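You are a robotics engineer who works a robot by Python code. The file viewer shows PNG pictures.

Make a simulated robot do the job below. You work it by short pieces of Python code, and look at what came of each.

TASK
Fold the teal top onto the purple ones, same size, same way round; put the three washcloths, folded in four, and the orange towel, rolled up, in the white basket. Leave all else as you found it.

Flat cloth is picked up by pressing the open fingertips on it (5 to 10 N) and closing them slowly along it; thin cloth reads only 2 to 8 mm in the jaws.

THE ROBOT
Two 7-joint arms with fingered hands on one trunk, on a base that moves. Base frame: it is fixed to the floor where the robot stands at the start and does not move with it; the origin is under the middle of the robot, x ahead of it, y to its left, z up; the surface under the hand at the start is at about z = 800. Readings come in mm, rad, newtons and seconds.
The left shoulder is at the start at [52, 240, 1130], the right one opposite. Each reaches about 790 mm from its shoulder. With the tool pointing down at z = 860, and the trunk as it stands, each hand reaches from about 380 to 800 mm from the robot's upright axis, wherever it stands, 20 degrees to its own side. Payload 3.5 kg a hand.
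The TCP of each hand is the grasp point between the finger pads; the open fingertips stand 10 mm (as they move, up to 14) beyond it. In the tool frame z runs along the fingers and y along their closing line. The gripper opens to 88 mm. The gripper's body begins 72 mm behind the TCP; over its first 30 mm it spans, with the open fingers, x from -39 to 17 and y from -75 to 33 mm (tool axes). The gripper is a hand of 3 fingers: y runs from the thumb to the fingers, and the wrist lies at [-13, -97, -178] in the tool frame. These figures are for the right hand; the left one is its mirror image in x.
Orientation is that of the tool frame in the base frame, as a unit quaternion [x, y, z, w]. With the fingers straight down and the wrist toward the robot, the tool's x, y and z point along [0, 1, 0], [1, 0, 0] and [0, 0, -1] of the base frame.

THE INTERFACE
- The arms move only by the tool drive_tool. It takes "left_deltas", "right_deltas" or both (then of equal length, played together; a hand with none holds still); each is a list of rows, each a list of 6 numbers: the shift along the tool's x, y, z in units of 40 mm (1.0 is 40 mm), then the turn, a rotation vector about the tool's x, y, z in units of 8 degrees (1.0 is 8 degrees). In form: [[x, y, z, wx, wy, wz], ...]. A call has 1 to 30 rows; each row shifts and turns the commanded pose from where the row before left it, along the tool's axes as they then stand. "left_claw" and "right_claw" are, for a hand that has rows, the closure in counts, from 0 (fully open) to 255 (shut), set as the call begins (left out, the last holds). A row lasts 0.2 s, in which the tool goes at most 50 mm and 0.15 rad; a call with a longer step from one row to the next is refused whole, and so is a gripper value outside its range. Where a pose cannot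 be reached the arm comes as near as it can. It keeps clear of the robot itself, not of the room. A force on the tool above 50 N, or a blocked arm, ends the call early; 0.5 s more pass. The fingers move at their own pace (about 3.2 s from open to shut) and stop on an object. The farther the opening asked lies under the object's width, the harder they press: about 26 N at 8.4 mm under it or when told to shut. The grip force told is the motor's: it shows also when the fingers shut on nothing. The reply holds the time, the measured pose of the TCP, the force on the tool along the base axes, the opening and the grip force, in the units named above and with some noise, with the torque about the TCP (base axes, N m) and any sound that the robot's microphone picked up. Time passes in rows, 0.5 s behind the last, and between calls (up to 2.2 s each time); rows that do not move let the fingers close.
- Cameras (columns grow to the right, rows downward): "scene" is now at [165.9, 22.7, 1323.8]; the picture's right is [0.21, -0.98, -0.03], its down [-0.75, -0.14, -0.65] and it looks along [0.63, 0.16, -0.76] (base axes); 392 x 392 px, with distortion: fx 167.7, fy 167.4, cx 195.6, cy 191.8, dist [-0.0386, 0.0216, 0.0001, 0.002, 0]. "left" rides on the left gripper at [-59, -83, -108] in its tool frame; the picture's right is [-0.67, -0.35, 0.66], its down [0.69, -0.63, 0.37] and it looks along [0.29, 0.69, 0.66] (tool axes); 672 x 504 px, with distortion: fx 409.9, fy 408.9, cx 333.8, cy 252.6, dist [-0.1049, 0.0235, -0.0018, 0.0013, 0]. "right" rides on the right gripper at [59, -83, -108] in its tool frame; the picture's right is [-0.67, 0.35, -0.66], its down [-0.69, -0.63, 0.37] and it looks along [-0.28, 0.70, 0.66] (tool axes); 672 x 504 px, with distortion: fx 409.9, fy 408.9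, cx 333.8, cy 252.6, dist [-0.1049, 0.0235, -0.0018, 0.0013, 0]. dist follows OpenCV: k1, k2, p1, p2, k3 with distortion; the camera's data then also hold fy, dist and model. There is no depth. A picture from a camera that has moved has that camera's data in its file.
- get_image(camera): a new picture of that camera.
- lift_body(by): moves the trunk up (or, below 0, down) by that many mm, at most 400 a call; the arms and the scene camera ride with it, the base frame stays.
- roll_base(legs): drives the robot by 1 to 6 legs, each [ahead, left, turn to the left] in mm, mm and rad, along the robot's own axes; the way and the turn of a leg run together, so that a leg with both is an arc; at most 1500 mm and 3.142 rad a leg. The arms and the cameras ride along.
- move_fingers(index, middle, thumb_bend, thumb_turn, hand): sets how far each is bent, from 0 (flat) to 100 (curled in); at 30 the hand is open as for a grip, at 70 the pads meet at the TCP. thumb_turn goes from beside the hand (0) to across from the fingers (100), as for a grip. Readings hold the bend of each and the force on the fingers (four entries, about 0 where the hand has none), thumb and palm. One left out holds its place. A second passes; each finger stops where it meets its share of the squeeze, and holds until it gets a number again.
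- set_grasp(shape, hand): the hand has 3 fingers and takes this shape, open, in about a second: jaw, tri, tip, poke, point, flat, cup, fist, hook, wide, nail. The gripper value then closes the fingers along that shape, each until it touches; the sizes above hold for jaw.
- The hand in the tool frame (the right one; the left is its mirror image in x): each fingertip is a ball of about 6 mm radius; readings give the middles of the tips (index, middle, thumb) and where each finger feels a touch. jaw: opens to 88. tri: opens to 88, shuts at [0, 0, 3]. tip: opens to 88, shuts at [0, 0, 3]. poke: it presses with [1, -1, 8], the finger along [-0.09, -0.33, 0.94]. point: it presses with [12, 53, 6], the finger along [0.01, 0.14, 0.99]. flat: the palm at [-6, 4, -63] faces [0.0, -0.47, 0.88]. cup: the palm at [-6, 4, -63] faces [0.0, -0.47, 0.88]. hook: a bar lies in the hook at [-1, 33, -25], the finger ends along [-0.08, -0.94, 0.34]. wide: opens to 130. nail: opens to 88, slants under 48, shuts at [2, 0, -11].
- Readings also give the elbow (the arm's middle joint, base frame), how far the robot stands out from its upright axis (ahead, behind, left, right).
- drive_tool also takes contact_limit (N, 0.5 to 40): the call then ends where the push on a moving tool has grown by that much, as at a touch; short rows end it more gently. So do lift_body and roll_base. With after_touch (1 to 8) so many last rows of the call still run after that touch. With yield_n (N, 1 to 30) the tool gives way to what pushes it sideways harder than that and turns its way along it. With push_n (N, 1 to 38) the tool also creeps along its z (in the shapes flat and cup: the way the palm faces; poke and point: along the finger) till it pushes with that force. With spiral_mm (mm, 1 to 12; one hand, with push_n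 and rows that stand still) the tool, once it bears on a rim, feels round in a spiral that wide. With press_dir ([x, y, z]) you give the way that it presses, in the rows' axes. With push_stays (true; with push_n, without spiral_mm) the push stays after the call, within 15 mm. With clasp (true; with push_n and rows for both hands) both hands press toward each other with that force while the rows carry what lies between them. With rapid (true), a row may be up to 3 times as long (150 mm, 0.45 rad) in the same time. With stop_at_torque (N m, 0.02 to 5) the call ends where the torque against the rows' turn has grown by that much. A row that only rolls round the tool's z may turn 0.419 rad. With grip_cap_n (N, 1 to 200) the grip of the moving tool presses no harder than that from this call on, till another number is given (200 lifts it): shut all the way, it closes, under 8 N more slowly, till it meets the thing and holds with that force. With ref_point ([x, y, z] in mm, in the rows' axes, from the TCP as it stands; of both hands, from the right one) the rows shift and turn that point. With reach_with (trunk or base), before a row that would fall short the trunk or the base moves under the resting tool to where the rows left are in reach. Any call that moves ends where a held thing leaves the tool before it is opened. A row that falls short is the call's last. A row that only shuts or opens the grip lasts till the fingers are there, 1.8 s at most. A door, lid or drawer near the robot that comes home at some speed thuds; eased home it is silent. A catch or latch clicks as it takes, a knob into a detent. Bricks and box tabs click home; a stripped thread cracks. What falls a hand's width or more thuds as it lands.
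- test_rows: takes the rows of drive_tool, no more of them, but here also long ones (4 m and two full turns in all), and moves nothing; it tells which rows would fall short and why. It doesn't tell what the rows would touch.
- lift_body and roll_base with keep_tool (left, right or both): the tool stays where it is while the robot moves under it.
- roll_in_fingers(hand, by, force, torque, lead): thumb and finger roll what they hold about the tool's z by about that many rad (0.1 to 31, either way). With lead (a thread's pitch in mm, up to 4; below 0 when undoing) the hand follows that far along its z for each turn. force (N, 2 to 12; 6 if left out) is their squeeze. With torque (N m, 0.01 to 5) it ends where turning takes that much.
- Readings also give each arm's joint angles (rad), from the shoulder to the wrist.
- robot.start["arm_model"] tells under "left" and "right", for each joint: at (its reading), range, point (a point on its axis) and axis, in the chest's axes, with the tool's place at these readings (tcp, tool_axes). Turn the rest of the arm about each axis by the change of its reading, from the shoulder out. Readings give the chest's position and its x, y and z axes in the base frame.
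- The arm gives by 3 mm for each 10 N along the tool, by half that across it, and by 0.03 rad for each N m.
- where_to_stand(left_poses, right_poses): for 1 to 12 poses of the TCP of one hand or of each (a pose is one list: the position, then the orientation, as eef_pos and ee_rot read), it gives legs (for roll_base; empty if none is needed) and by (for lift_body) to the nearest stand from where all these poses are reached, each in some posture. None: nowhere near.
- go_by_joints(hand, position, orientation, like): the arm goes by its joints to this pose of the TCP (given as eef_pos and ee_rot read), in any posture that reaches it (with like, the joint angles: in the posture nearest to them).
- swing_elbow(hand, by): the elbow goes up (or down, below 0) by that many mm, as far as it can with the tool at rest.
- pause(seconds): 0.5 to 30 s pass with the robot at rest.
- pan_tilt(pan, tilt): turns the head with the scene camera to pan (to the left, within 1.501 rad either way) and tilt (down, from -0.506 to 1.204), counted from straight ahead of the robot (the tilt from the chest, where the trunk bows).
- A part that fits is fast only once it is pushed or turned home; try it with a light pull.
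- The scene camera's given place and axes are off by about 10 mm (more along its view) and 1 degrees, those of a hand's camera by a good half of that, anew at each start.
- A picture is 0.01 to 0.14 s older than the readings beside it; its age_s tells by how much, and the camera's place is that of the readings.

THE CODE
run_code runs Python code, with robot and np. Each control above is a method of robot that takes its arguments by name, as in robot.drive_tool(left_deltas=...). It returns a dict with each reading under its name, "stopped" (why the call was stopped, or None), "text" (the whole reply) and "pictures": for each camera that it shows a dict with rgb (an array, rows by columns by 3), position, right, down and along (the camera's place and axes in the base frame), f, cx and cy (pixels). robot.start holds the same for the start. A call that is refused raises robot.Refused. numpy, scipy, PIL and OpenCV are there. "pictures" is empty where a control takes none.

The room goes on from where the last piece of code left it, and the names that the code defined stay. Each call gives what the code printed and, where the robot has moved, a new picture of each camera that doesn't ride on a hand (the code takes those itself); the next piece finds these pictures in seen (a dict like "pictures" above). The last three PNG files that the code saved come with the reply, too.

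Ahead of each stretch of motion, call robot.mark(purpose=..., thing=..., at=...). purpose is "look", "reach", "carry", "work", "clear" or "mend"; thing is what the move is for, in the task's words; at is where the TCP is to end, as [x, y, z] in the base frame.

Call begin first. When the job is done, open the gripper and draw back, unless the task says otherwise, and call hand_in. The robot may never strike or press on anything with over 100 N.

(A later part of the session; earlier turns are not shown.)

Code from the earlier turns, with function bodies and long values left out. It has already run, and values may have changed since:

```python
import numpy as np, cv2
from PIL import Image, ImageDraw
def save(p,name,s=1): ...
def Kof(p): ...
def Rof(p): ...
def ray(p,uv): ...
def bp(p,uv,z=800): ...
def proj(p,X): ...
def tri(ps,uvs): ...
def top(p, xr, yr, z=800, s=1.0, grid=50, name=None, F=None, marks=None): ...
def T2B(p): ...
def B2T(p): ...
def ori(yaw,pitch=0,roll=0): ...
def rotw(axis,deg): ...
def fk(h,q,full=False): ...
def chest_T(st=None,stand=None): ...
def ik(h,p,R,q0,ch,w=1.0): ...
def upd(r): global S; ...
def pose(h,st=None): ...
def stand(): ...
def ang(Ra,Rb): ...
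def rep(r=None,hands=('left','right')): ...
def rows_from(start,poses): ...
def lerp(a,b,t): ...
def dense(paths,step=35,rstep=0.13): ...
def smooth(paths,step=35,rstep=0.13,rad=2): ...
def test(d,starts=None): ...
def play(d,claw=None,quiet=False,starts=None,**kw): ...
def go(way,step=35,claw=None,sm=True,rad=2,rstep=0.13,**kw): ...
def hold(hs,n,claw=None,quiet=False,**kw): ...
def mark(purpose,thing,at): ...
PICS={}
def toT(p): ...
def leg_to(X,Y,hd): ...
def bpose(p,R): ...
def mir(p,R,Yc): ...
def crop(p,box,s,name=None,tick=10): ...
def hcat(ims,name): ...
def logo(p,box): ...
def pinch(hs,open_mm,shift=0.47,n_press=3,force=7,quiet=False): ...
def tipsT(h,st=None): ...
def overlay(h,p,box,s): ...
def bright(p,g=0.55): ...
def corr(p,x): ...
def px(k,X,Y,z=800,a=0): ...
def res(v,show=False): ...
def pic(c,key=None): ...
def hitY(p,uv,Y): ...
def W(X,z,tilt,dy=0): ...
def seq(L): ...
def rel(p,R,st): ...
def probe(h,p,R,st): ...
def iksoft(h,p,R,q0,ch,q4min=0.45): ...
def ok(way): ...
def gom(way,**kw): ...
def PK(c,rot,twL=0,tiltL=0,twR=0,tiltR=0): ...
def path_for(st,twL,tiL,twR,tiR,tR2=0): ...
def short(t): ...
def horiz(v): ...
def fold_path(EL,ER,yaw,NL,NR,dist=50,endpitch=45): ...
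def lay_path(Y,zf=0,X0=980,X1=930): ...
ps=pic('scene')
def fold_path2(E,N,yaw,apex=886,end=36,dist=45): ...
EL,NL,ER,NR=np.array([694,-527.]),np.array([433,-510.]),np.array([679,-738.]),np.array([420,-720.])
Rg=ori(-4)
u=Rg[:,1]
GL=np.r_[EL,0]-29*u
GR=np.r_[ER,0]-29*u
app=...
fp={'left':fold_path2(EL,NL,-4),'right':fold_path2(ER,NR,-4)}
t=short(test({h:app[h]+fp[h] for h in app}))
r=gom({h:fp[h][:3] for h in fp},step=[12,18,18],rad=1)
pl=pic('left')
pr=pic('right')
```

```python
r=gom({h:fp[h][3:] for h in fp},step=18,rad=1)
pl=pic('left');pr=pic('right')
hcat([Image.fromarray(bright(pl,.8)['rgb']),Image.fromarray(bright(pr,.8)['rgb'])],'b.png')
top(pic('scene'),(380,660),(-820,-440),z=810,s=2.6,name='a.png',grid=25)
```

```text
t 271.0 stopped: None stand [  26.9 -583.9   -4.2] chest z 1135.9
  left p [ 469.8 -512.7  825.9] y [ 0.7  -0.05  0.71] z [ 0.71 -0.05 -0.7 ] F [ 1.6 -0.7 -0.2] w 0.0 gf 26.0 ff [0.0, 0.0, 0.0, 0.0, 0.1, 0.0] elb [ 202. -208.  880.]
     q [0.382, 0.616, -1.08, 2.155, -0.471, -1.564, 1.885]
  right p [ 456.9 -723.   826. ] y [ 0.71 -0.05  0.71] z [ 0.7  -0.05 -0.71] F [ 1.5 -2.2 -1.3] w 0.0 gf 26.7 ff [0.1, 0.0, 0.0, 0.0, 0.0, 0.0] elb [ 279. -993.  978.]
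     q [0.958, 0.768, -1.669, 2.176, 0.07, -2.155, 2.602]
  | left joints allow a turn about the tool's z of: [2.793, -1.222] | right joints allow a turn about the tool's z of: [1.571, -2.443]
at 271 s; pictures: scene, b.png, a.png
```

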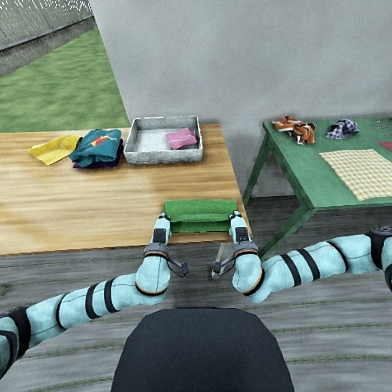

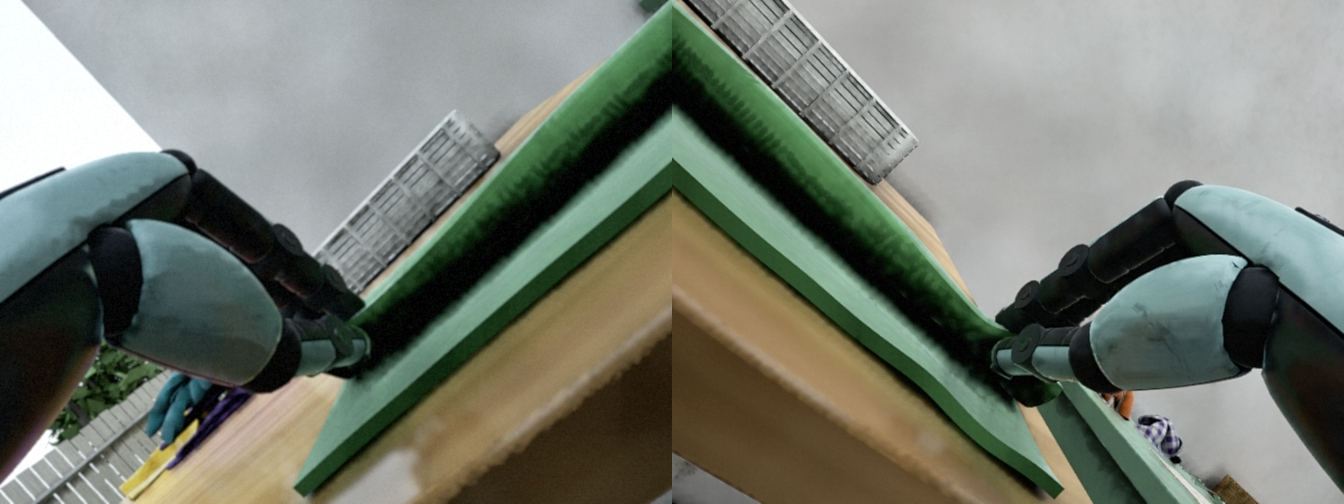

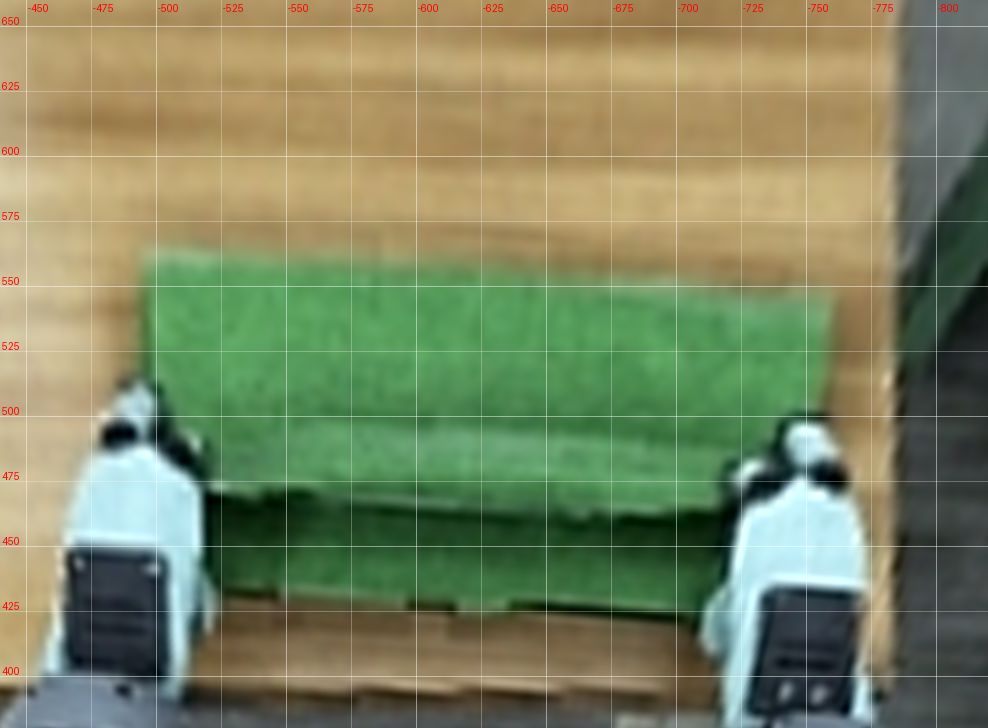

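```python
aL,RL_=pose('left');aR,RR_=pose('right')
mark('clear','green washcloth',aL+[0,-30,75])
d={'left':[(aL+np.array([-3,0,6])*t/4,RL_) for t in range(1,5)],'right':[(aR+np.array([-3,0,6])*t/4,RR_) for t in range(1,5)]}
play(d,claw=185,quiet=True)
way={'left':[(aL+[-32,4,22],ori(-4,42)),(aL+[-5,-25,75],ori(-50,10))],'right':[(aR+[-32,-4,22],ori(-4,42)),(aR+[10,-70,80],ori(20,15))]}
r=gom(way,step=[12,25],rad=1)
pl=pic('left');pr=pic('right')
hcat([Image.fromarray(bright(pl,.8)['rgb']),Image.fromarray(bright(pr,.8)['rgb'])],'b.png')
hcat([top(k,(380,620),(-800,-460),z=812,s=2.2,grid=25) for k in (pic('scene'),pl)],'a.png')
```

```text
t 275.2 stopped: None stand [  26.9 -583.9   -4.2] chest z 1136.7
  left p [ 465.3 -538.4  901.9] y [ 0.63 -0.75  0.17] z [ 0.11 -0.13 -0.98] F [ 0.6  0.2 -0.9] w 24.8 gf 0.1 ff [0.1, 0.0, 0.0, 0.0, 0.1, 0.0] elb [ 328. -153. 1046.]
     q [0.977, 1.033, -0.958, 2.29, 1.073, -1.159, 1.018]
  right p [ 466.4 -792.8  906.9] y [0.91 0.33 0.26] z [ 0.24  0.09 -0.97] F [ 0.3 -0.2 -0.8] w 25.7 gf 0.0 ff [0.0, 0.0, 0.0, 0.1, 0.1, 0.0] elb [  237. -1081.  1198.]
     q [1.609, 1.421, -1.843, 2.403, 0.454, -0.908, 1.888]
  | left joints allow a turn about the tool's z of: [4.887, -1.222] | right joints allow a turn about the tool's z of: [0.873, -5.236]
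at 275 s; pictures: scene, b.png, a.png
```

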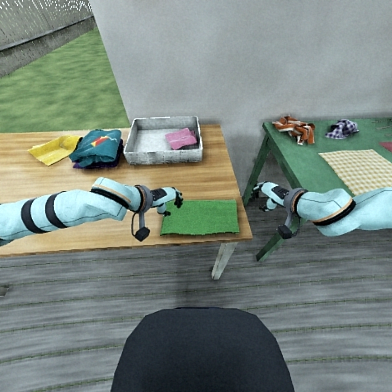

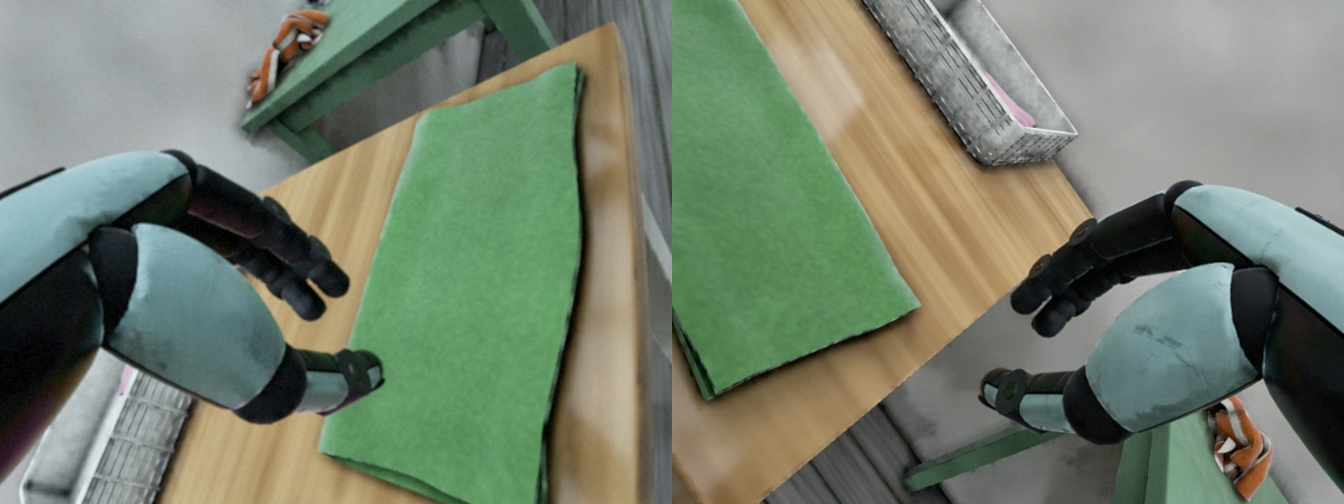

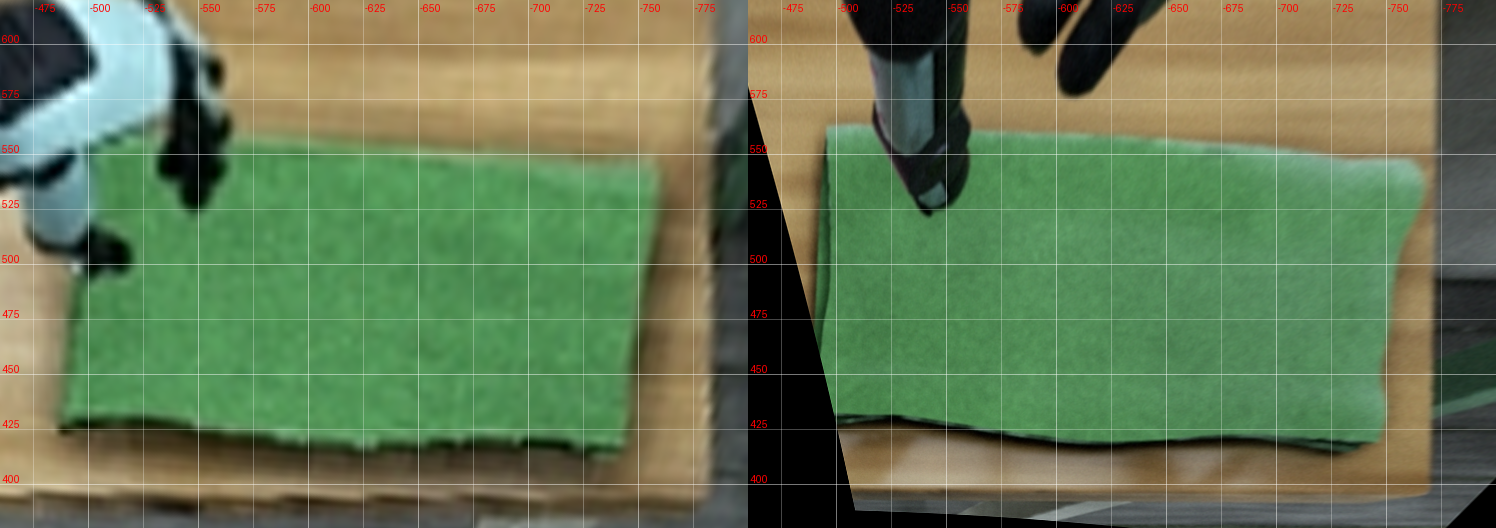

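```python
G=np.array([480,-621,0.]);Rm=ori(-94)
mark('reach','green washcloth, middle',G+[0,0,815])
r=gom({'left':[(G+[-4,20,865],ori(-84,2)),(G+[0,0,838],Rm),(G+[0,0,818],Rm)]},step=[25,18,10],rad=1,claw=72)
mark('work','green washcloth, second fold',G+[0,0,813])
pinch(['left'],63,shift=0,n_press=4,force=8,quiet=True)
pl=pic('left');pr=pic('right')
hcat([Image.fromarray(bright(pl,.8)['rgb']),Image.fromarray(bright(pr,.8)['rgb'])],'b.png')
top(pic('scene'),(380,620),(-800,-460),z=812,s=2.6,name='a.png',grid=25)
```

```text
t 277.4 stopped: None stand [  26.9 -583.9   -4.2] chest z 1136.7
  left p [ 479.2 -621.3  817.6] y [-0.07 -1.   -0.  ] z [-0.01  0.   -1.  ] F [-0.2 -0.5  1.8] w 62.6 gf 0.0 ff [0.1, 0.0, 0.1, 0.0, 0.0, 0.1] elb [ 386. -262. 1030.]
     q [1.187, 0.667, -1.182, 1.66, 1.768, -1.061, -0.199]
  | left joints allow a turn about the tool's z of: [4.014, -2.094]
t 284.9 stopped: None stand [  26.9 -583.9   -4.2] chest z 1136.7
  left p [ 479.6 -621.5  815.1] y [-0.07 -1.   -0.  ] z [-0.  0. -1.] F [ 3.3 -1.4  8. ] w 0.0 gf 25.7 ff [0.1, 0.0, 0.1, 0.1, 0.1, 0.0] elb [ 386. -262. 1028.]
     q [1.182, 0.663, -1.183, 1.655, 1.759, -1.056, -0.202]
  | left joints allow a turn about the tool's z of: [3.84, -2.094]
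   tips [[-5.4, 2.6, 3.2], [7.6, 3.4, 3.4], [0.5, -15.2, 2.8]]
at 285 s; pictures: scene, b.png, a.png
```

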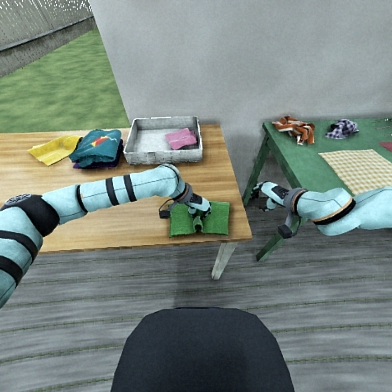

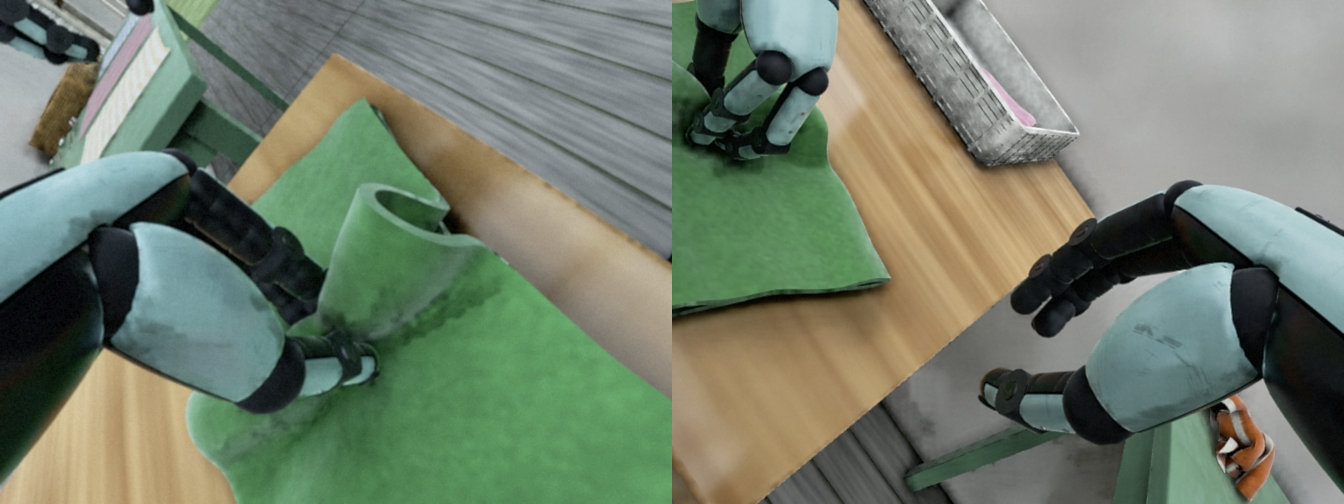

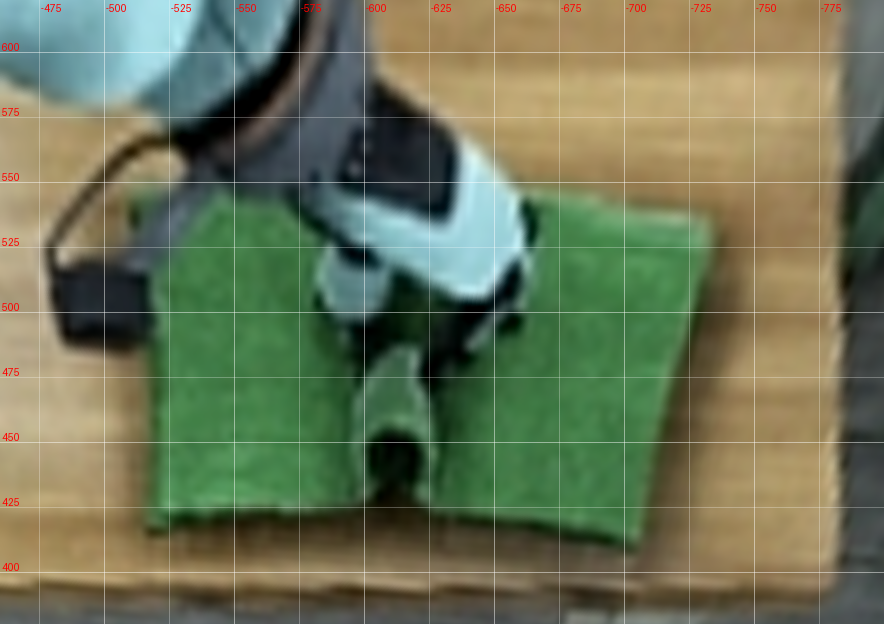

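```python
mark('carry','green washcloth',(925,-402,835))
r=gom({'left':[(G+[0,0,850],Rm),(G+[10,10,925],ori(-86)),((570,-530,985),ori(-40,5))]},step=[12,22,28],rad=1)
pl=pic('left');pr=pic('right');ps=pic('scene')
hcat([Image.fromarray(bright(pl,.8)['rgb']),Image.fromarray(bright(pr,.8)['rgb'])],'b.png')
crop(bright(ps,.8),(120,120,240,230),8,'a.png',tick=20)
print(bp(ps,[(215,278)],0))
Y=-402
def lay2(Y,X0,X1,zf=0,yaw=0):
    return [((850,Y-15,1000+zf),ori(yaw-10,20)),((X0-15,Y,958+zf),ori(yaw,38)),((X0,Y,942+zf),ori(yaw,40)),((X0-8,Y,922+zf),ori(yaw,40)),((X0-50,Y,903+zf),ori(yaw,36)),((X1+28,Y,875+zf),ori(yaw,31)),((X1+6,Y,848+zf),ori(yaw,26)),((X1,Y,836+zf),ori(yaw,23))]
lp=lay2(Y,1040,928)
for st in [(178,-510,-10),(178,-530,-10)]:
    print(st,short(test({'left':[rel(*w,st) for w in lp]})))
```

```text
t 288.2 stopped: None stand [  26.9 -583.9   -4.2] chest z 1136.7
  left p [ 569.4 -528.5  980.9] y [ 0.76 -0.64  0.09] z [ 0.07 -0.06 -1.  ] F [ 0.3 -0.7 -2.4] w 0.0 gf 26.2 ff [0.0, 0.0, 0.0, 0.1, 0.0, 0.0] elb [ 372. -183. 1141.]
     q [1.415, 1.061, -1.108, 1.95, 1.447, -1.168, 1.004]
  | left joints allow a turn about the tool's z of: [1.92, -2.269]
[ 432.00737945 -740.36276922    0.        ]
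(178, -510, -10) OK
(178, -530, -10) OK
at 289 s; pictures: scene, b.png, a.png
```

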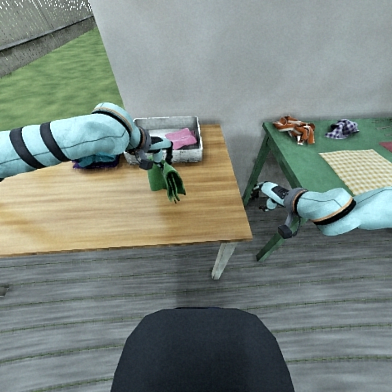

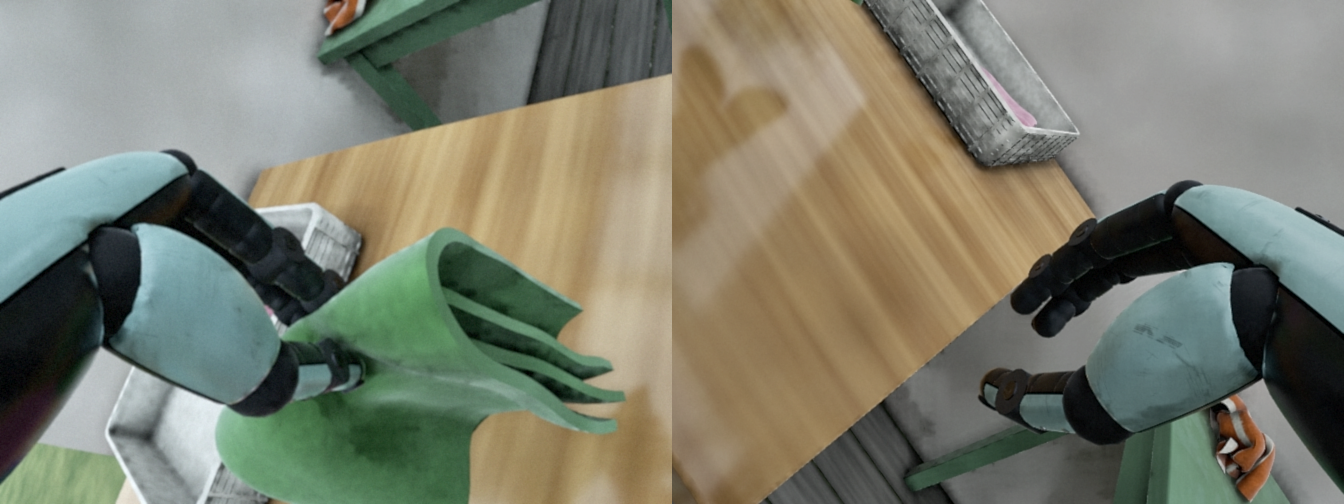

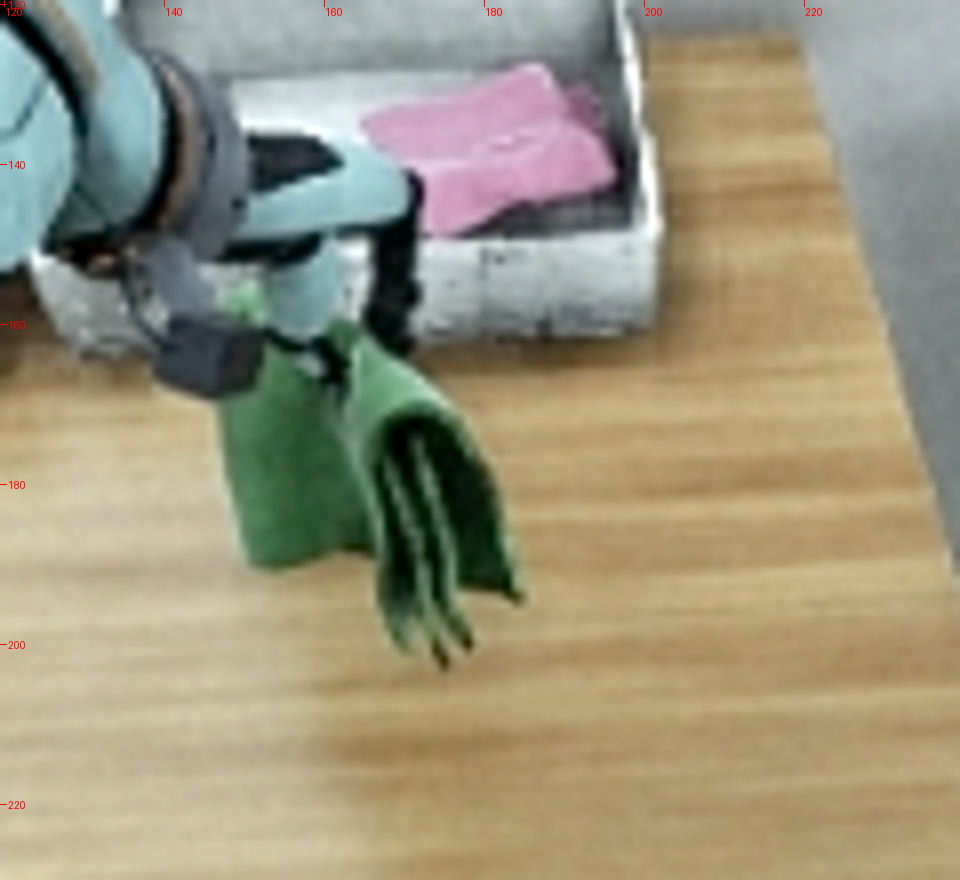

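```python
r=upd(robot.roll_base(legs=[leg_to(176,-512,-10)]));rep(r)
r=gom({'left':lp[:5]},step=[35,32,18,12,14],rad=1)
pl=pic('left');pr=pic('right')
hcat([Image.fromarray(bright(pl,.8)['rgb']),Image.fromarray(bright(pr,.8)['rgb'])],'b.png')
crop(bright(pic('scene'),.8),(90,110,230,210),8,'a.png',tick=20)
```

```text
t 291.2 stopped: None stand [ 175.8 -510.7   -9.7] chest z 1136.6
  left p [ 722.  -510.3  980.6] y [ 0.7  -0.71  0.09] z [ 0.07 -0.07 -1.  ] F [ 0.7  0.1 -1.4] w 0.0 gf 25.6 ff [0.0, 0.1, 0.0, 0.1, 0.1, 0.1] elb [ 559. -147. 1141.]
     q [1.415, 1.061, -1.108, 1.95, 1.447, -1.168, 1.002]
  right p [ 593.2 -763.1  906.5] y [0.94 0.24 0.26] z [ 0.25  0.06 -0.97] F [-0.2 -2.  -1. ] w 25.7 gf 0.0 ff [0.1, 0.1, 0.0, 0.1, 0.1, 0.0] elb [  336. -1028.  1198.]
     q [1.607, 1.422, -1.841, 2.407, 0.45, -0.911, 1.89]
t 295.8 stopped: None stand [ 175.7 -510.7   -9.7] chest z 1136.4
  left p [ 989.8 -402.   902.3] y [0.81 0.   0.59] z [ 0.59 -0.   -0.81] F [ 0.6  0.1 -1.6] w 0.0 gf 25.6 ff [0.0, 0.0, 0.0, 0.0, 0.1, 0.0] elb [ 571. -227. 1044.]
     q [1.223, 0.681, -1.059, 1.012, 0.19, -0.817, 1.679]
  | left joints allow a turn about the tool's z of: [1.222, -1.047]
at 296 s; pictures: scene, b.png, a.png
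```

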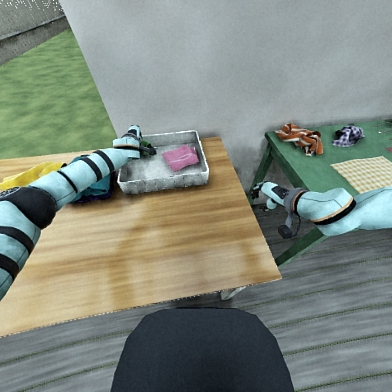

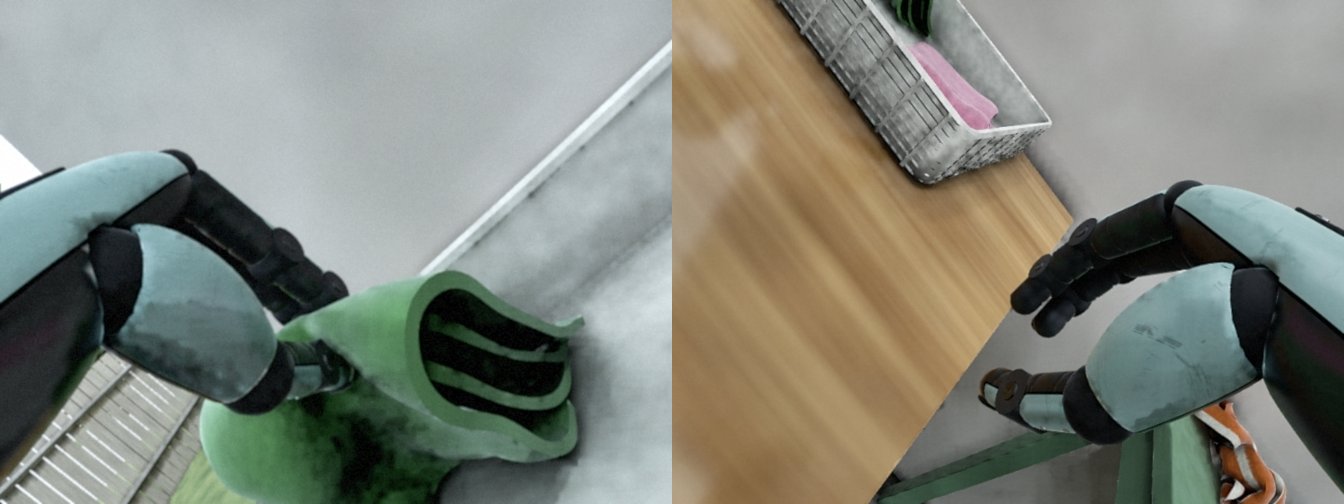

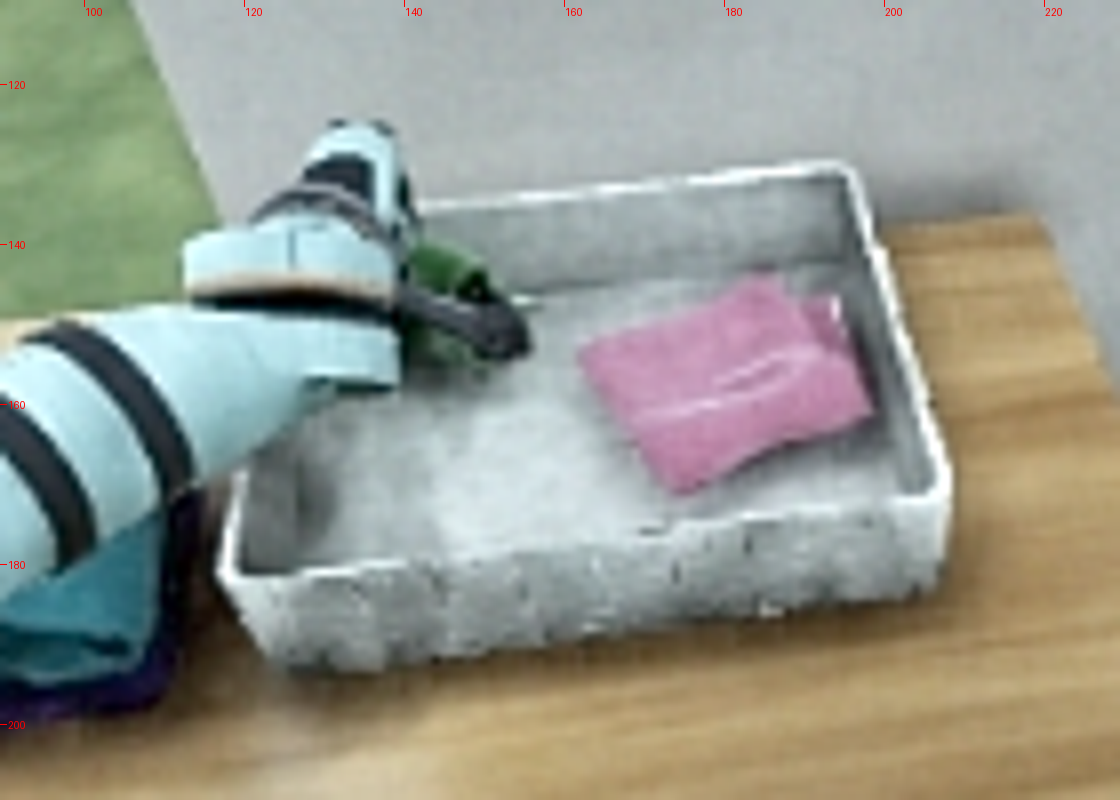

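```python
r=gom({'left':lp[5:]},step=13,rad=1)
pl0=pic('left')
p0,R_=pose('left')
mark('clear','green washcloth',(850,-390,955))
play({'left':[(p0+np.array([-8,0,6])*min(1,t/4),R_) for t in range(1,6)]},claw=168,quiet=True)
r=gom({'left':[(p0+[-20,0,50],R_),((850,-380,960),ori(-8,8))]},step=[14,25],rad=1)
pl=pic('left');ps=pic('scene')
hcat([Image.fromarray(bright(pl0,.8)['rgb']),Image.fromarray(bright(pl,.8)['rgb'])],'b.png')
hcat([top(k,(800,1100),(-670,-310),z=820,s=2.1,grid=25) for k in (pl,ps)],'a.png')
```

```text
t 298.3 stopped: None stand [ 175.7 -510.7   -9.7] chest z 1136.1
  left p [ 927.3 -402.   836.4] y [0.92 0.   0.39] z [ 0.39  0.   -0.92] F [ 0.4 -0.5 -0.6] w 0.0 gf 25.7 ff [0.0, 0.0, 0.0, 0.0, 0.0, 0.0] elb [ 558. -200. 1028.]
     q [1.134, 0.744, -1.08, 1.216, 0.473, -0.99, 1.607]
  | left joints allow a turn about the tool's z of: [0.698, -1.222]
t 301.7 stopped: None stand [ 175.7 -510.7   -9.7] chest z 1137.3
  left p [ 849.6 -379.3  959.8] y [ 0.98 -0.14  0.14] z [ 0.14 -0.02 -0.99] F [ 0.7 -0.1 -0.5] w 30.5 gf 0.1 ff [0.0, 0.0, 0.1, 0.0, 0.0, 0.1] elb [ 546. -127. 1113.]
     q [1.258, 1.084, -0.983, 1.653, 1.215, -1.314, 1.34]
  | left joints allow a turn about the tool's z of: [1.92, -1.396]
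at 302 s; pictures: scene, b.png, a.png
```

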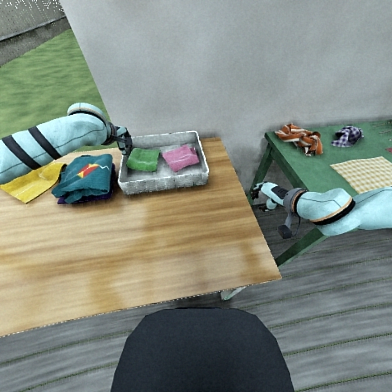

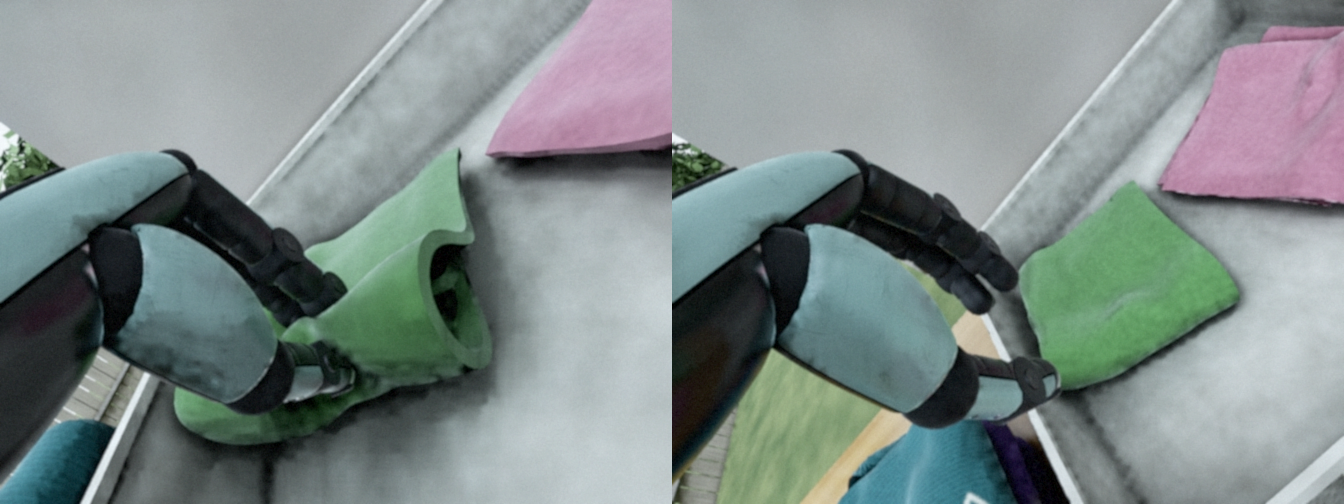

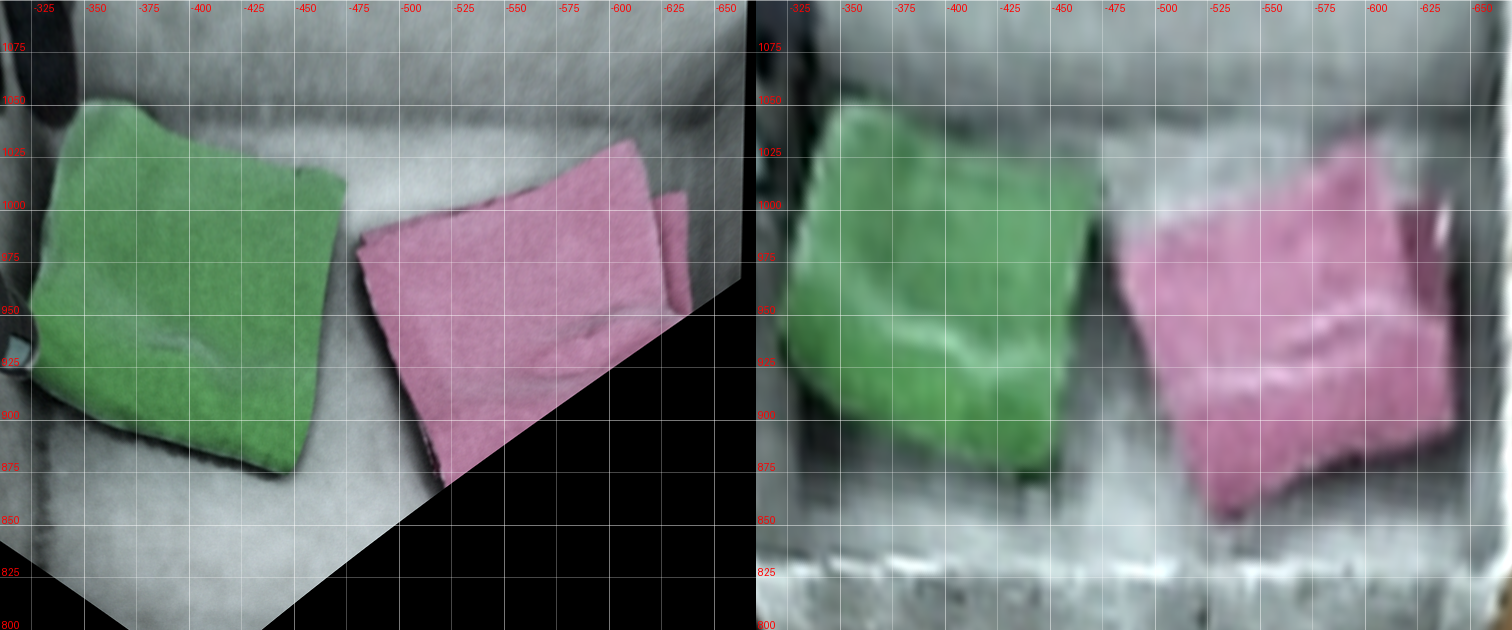

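```python
mark('reach','yellow washcloth',(810,50,830))
r=upd(robot.roll_base(legs=[[-25,0,0.0]]+[leg_to(170,110,0)][:0])) if False else None
print(leg_to(168,110,0))
s=stand();lg=leg_to(168,110,0)
for t in (0.25,0.5,0.75):
    th=lg[2]*t;V=np.array([[np.sin(th),-(1-np.cos(th))],[1-np.cos(th),np.sin(th)]])/lg[2]
    a=np.radians(s[2]);print((np.array([[np.cos(a),-np.sin(a)],[np.sin(a),np.cos(a)]])@V@lg[:2]+s[:2]).round(0))
```

```text
[-60.33055445832368, 618.5812964936425, 0.1697]
[ 184. -356.]
[ 185. -200.]
[180. -45.]
at 302 s; pictures: none, as the robot has not moved
```

```python
p=pic('scene','s_now');save(p,'a.png',2)
top(p,(380,1120),(-700,780),z=805,s=0.8,name='b.png')
print(stand());print(pose('left'),pose('right'))
print(list(PICS.keys()))
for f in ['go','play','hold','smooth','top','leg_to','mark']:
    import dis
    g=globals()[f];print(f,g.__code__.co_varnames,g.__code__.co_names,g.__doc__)
```

```text
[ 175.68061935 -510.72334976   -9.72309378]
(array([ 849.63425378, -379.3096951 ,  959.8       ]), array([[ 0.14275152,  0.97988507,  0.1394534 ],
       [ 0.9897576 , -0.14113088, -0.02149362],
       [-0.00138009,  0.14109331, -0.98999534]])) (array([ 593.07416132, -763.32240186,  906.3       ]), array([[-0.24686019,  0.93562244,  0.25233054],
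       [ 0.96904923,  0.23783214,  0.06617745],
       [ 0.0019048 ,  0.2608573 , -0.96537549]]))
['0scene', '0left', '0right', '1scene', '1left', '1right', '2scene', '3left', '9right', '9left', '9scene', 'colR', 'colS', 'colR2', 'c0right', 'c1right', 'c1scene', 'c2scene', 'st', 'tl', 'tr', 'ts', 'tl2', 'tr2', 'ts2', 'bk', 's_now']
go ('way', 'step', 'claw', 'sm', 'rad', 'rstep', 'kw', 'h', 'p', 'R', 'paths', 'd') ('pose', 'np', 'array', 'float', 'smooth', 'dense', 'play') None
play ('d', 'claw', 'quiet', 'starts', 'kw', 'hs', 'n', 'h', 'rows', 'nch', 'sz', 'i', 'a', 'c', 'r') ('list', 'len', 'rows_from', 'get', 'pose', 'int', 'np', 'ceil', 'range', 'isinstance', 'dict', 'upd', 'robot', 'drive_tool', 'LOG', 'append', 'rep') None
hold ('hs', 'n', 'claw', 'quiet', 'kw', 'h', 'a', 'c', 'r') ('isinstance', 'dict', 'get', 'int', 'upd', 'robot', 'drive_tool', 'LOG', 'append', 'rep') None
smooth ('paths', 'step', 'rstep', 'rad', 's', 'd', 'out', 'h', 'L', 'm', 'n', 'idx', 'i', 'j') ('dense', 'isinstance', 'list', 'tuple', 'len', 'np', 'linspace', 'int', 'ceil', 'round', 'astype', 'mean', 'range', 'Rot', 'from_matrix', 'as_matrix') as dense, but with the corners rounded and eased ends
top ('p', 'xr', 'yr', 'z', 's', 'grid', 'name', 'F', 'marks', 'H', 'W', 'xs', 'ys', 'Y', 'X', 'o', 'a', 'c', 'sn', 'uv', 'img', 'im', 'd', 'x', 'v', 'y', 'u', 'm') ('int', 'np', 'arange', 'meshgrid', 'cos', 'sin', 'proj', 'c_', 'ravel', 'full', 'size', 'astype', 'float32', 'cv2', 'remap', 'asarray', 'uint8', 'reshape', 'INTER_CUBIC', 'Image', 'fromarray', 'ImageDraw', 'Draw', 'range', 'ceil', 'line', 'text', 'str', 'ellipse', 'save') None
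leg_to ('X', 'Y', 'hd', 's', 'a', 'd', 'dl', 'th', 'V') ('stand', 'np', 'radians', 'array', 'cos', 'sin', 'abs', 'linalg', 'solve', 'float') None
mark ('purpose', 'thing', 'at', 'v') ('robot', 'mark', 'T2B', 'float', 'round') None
at 302 s; pictures: a.png, b.png
```

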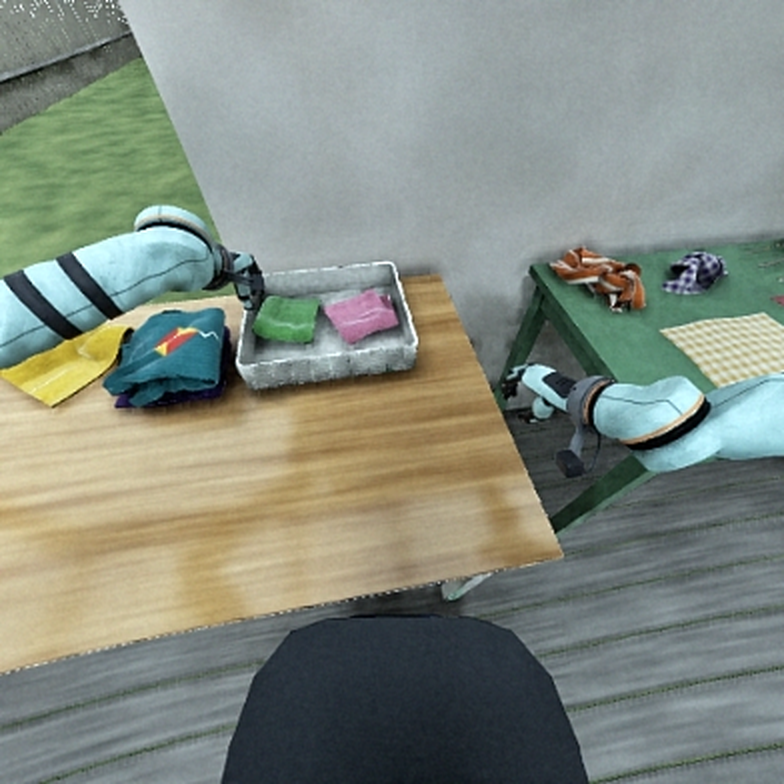

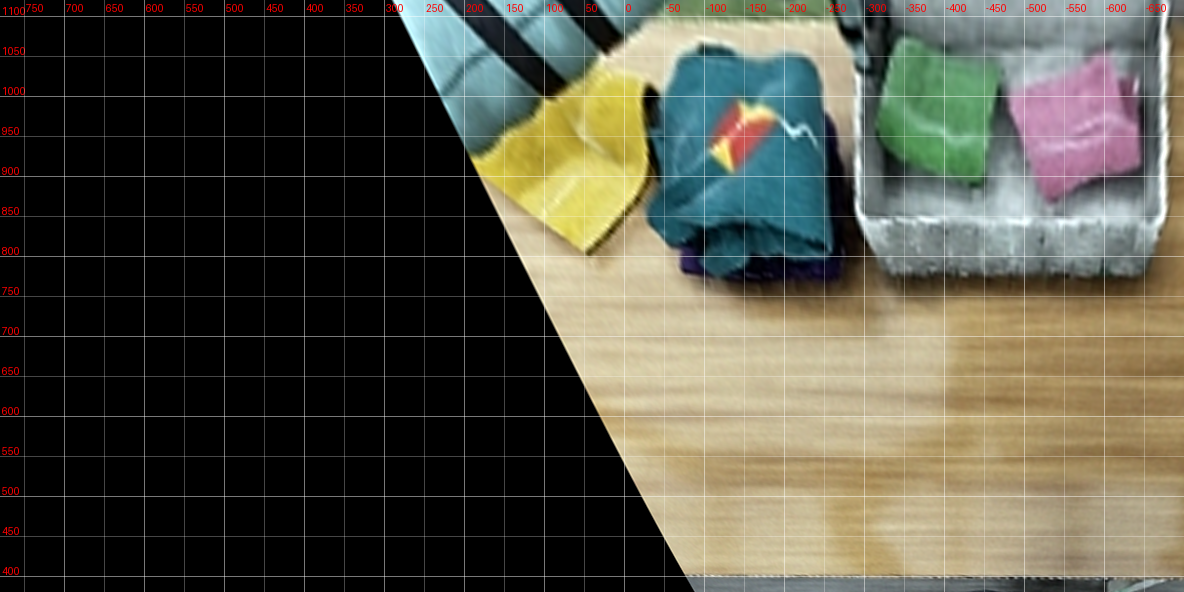

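```python
ims=[]
for k in ['0scene','1scene','2scene','9scene','ts','ts2']:
    p=PICS[k];print(k,np.round(p['position']))
    ims.append(top(p,(740,1110),(-120,280),z=808,s=1.2))
hcat(ims[:3],'a.png');hcat(ims[3:],'b.png')
for k in PICS:
    p=PICS[k];uv=proj(p,np.array([[900,70,810],[900,570,810]]));print(k,np.round(p['position']),np.round(uv).tolist())
```

```text
0scene [ 167.  -11. 1324.]
1scene [ 265.  284. 1320.]
2scene [ 264.  281. 1320.]
9scene [ 265.  282. 1322.]
ts [ 315. -163. 1318.]
ts2 [ 315. -163. 1318.]
0scene [ 167.  -11. 1324.] [[185.0, 149.0], [92.0, 151.0]]
0left [ 374.  280. 1060.] [[361.0, 7.0], [160.0, 302.0]]
0right [ 373.   26. 1098.] [[246.0, 3.0], [-10000.0, -10000.0]]
1scene [ 265.  284. 1320.] [[241.0, 152.0], [136.0, 152.0]]
1left [ 409.  630. 1061.] [[-10000.0, -10000.0], [360.0, 43.0]]
1right [ 460.  382. 1098.] [[454.0, 281.0], [193.0, -13.0]]
2scene [ 264.  281. 1320.] [[240.0, 152.0], [135.0, 152.0]]
3left [478. 682. 941.] [[244.0, -51.0], [127.0, 254.0]]
9right [391.  89. 948.] [[-10000.0, -10000.0], [618.0, 317.0]]
9left [ 511.  672. 1048.] [[242.0, 81.0], [201.0, 383.0]]
9scene [ 265.  282. 1322.] [[240.0, 153.0], [135.0, 153.0]]
colR [385.  89. 944.] [[-10000.0, -10000.0], [623.0, 323.0]]
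colS [ 267.  290. 1318.] [[241.0, 152.0], [136.0, 153.0]]
colR2 [385. 194. 954.] [[-10000.0, -10000.0], [821.0, 332.0]]
c0right [ 374.   32. 1094.] [[252.0, 11.0], [-10000.0, -10000.0]]
c1right [ 459.  388. 1094.] [[459.0, 287.0], [199.0, -5.0]]
c1scene [ 267.  291. 1317.] [[242.0, 152.0], [136.0, 153.0]]
c2scene [ 267.  289. 1317.] [[241.0, 152.0], [136.0, 153.0]]
st [ 314. -165. 1318.] [[68.0, 194.0], [-10000.0, -10000.0]]
tl [ 796.   53. 1062.] [[582.0, 704.0], [-10000.0, -10000.0]]
tr [ 592. -174. 1046.] [[91.0, -22.0], [-10000.0, -10000.0]]
ts [ 315. -163. 1318.] [[68.0, 194.0], [-10000.0, -10000.0]]
tl2 [ 817.   53. 1068.] [[629.0, 671.0], [-10000.0, -10000.0]]
tr2 [ 572. -192. 1046.] [[95.0, -42.0], [-10000.0, -10000.0]]
ts2 [ 315. -163. 1318.] [[68.0, 194.0], [-10000.0, -10000.0]]
bk [ 201. -320. 1319.] [[118.0, 145.0], [20.0, 146.0]]
s_now [ 343. -531. 1321.] [[29.0, 184.0], [-10000.0, -10000.0]]
at 302 s; pictures: a.png, b.png
```

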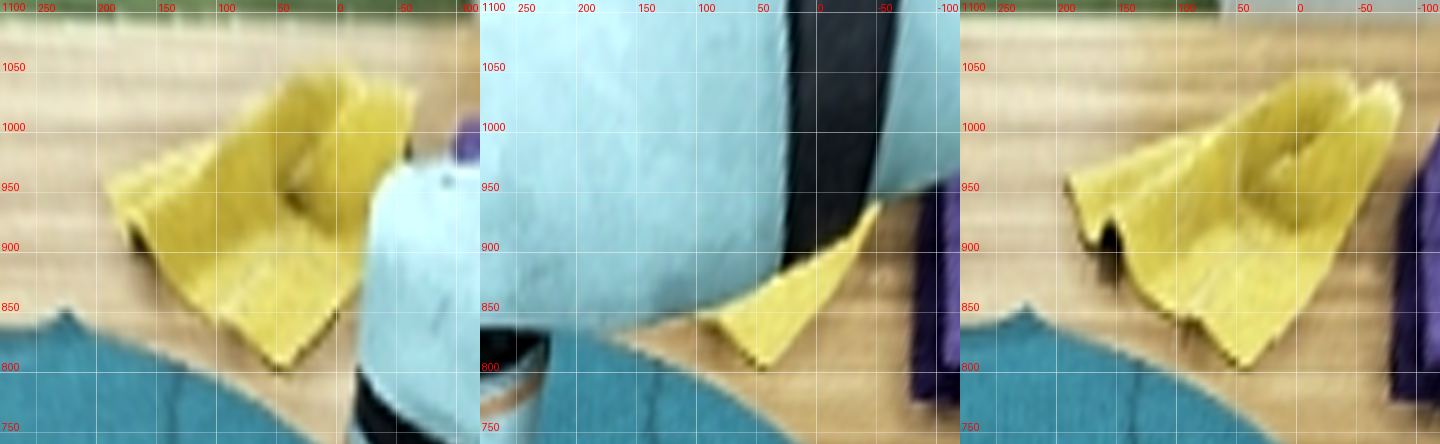

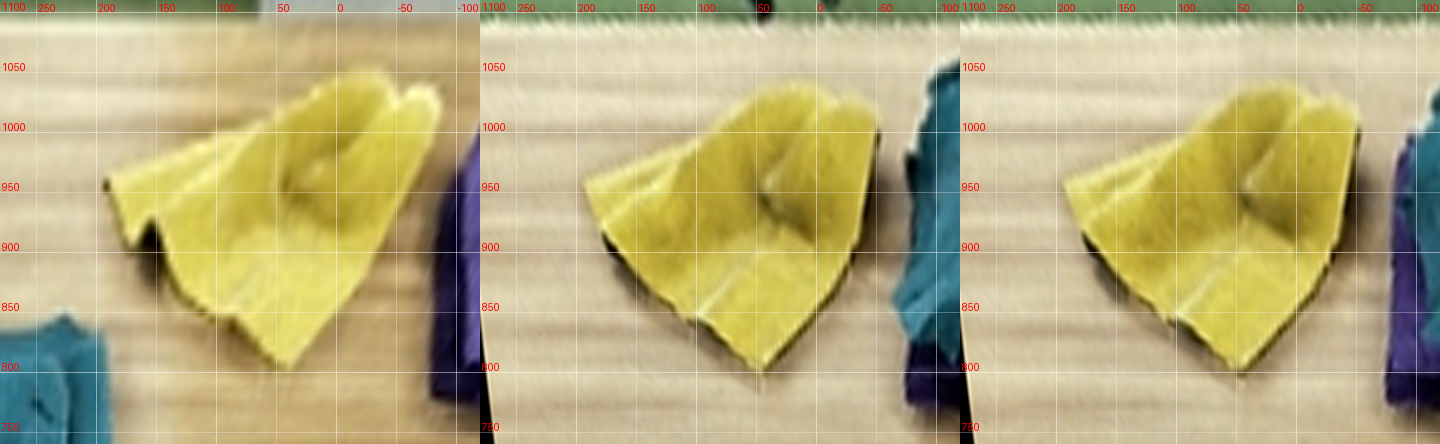

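```python
def arc(leg,n=12):
    s=stand();a=np.radians(s[2]);x,y,th=leg;out=[]
    for t in np.linspace(0,1,n):
        q=th*t
        if abs(th)<1e-6: d=np.array([x,y])*t
        else: d=np.array([[np.sin(q),-(1-np.cos(q))],[1-np.cos(q),np.sin(q)]])@np.array([x,y])/th
        out.append((s[0]+np.cos(a)*d[0]-np.sin(a)*d[1],s[1]+np.sin(a)*d[0]+np.cos(a)*d[1],s[2]+np.degrees(q)))
    return np.round(out,1)
ST=(145,200,0)
print(arc(leg_to(*ST)))
for h,p,R in [('right',(835,47,815),ori(-20)),('right',(835,47,815),ori(-35)),('right',(660,60,830),ori(15)),('left',(790,175,815),ori(-48)),('left',(790,175,815),ori(-65)),
   ('left',(640,305,1075),ori(0,25)),('right',(640,95,1075),ori(20,25)),('left',(850,305,930),ori(0,0)),('right',(850,95,930),ori(20,0)),('left',(620,305,825),ori(0,15)),('right',(620,95,825),ori(25,15))]:
    print(h,p,short(test({h:[rel(p,R,ST)]})))
```

```text
[[ 175.7 -510.7   -9.7]
 [ 177.9 -446.    -8.8]
 [ 179.1 -381.3   -8. ]
 [ 179.3 -316.5   -7.1]
 [ 178.5 -251.8   -6.2]
 [ 176.7 -187.1   -5.3]
 [ 173.9 -122.4   -4.4]
 [ 170.1  -57.7   -3.5]
 [ 165.3    6.8   -2.7]
 [ 159.5   71.3   -1.8]
 [ 152.8  135.7   -0.9]
 [ 145.   200.     0. ]]
right (835, 47, 815) OK
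right (835, 47, 815) OK
right (660, 60, 830) OK
left (790, 175, 815) OK
left (790, 175, 815) OK
left (640, 305, 1075) OK
right (640, 95, 1075) OK
left (850, 305, 930) OK
right (850, 95, 930) OK
left (620, 305, 825) OK
right (620, 95, 825) OK
at 302 s; pictures: scene
```

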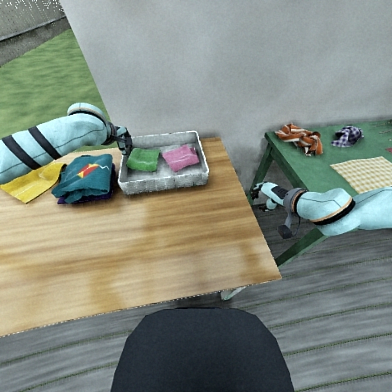

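```python
mark('reach','yellow washcloth',(600,21,906))
r=upd(robot.roll_base(legs=[leg_to(136,200,0)]));rep(r);print(stand())
p=pic('scene','y0');save(p,'a.png',2)
pr=pic('right','y0r');pl=pic('left','y0l')
hcat([Image.fromarray(np.asarray(pl['rgb']).astype(np.uint8)),Image.fromarray(np.asarray(pr['rgb']).astype(np.uint8))],'b.png')
top(p,(380,1120),(-320,780),z=805,s=1.0,name='c.png')
```

```text
t 305.7 stopped: None stand [139.9 205.   -0.2] chest z 1137.3
  left p [779.4 444.  960.1] y [0.99 0.03 0.14] z [ 0.14  0.   -0.99] F [-0.3  1.  -0.8] w 30.5 gf 0.1 ff [0.1, 0.0, 0.0, 0.0, 0.1, 0.0] elb [ 437.  643. 1113.]
     q [1.258, 1.084, -0.984, 1.653, 1.215, -1.316, 1.342]
  right p [591.2  22.8 905.9] y [0.88 0.39 0.26] z [ 0.24  0.11 -0.97] F [-0.7 -0.7 -1.1] w 25.7 gf 0.1 ff [0.0, 0.0, 0.1, 0.0, 0.0, 0.1] elb [ 382. -280. 1198.]
     q [1.604, 1.419, -1.841, 2.402, 0.447, -0.909, 1.892]
[139.93973353 205.02563493  -0.21199438]
at 306 s; pictures: scene, a.png, b.png, c.png
```

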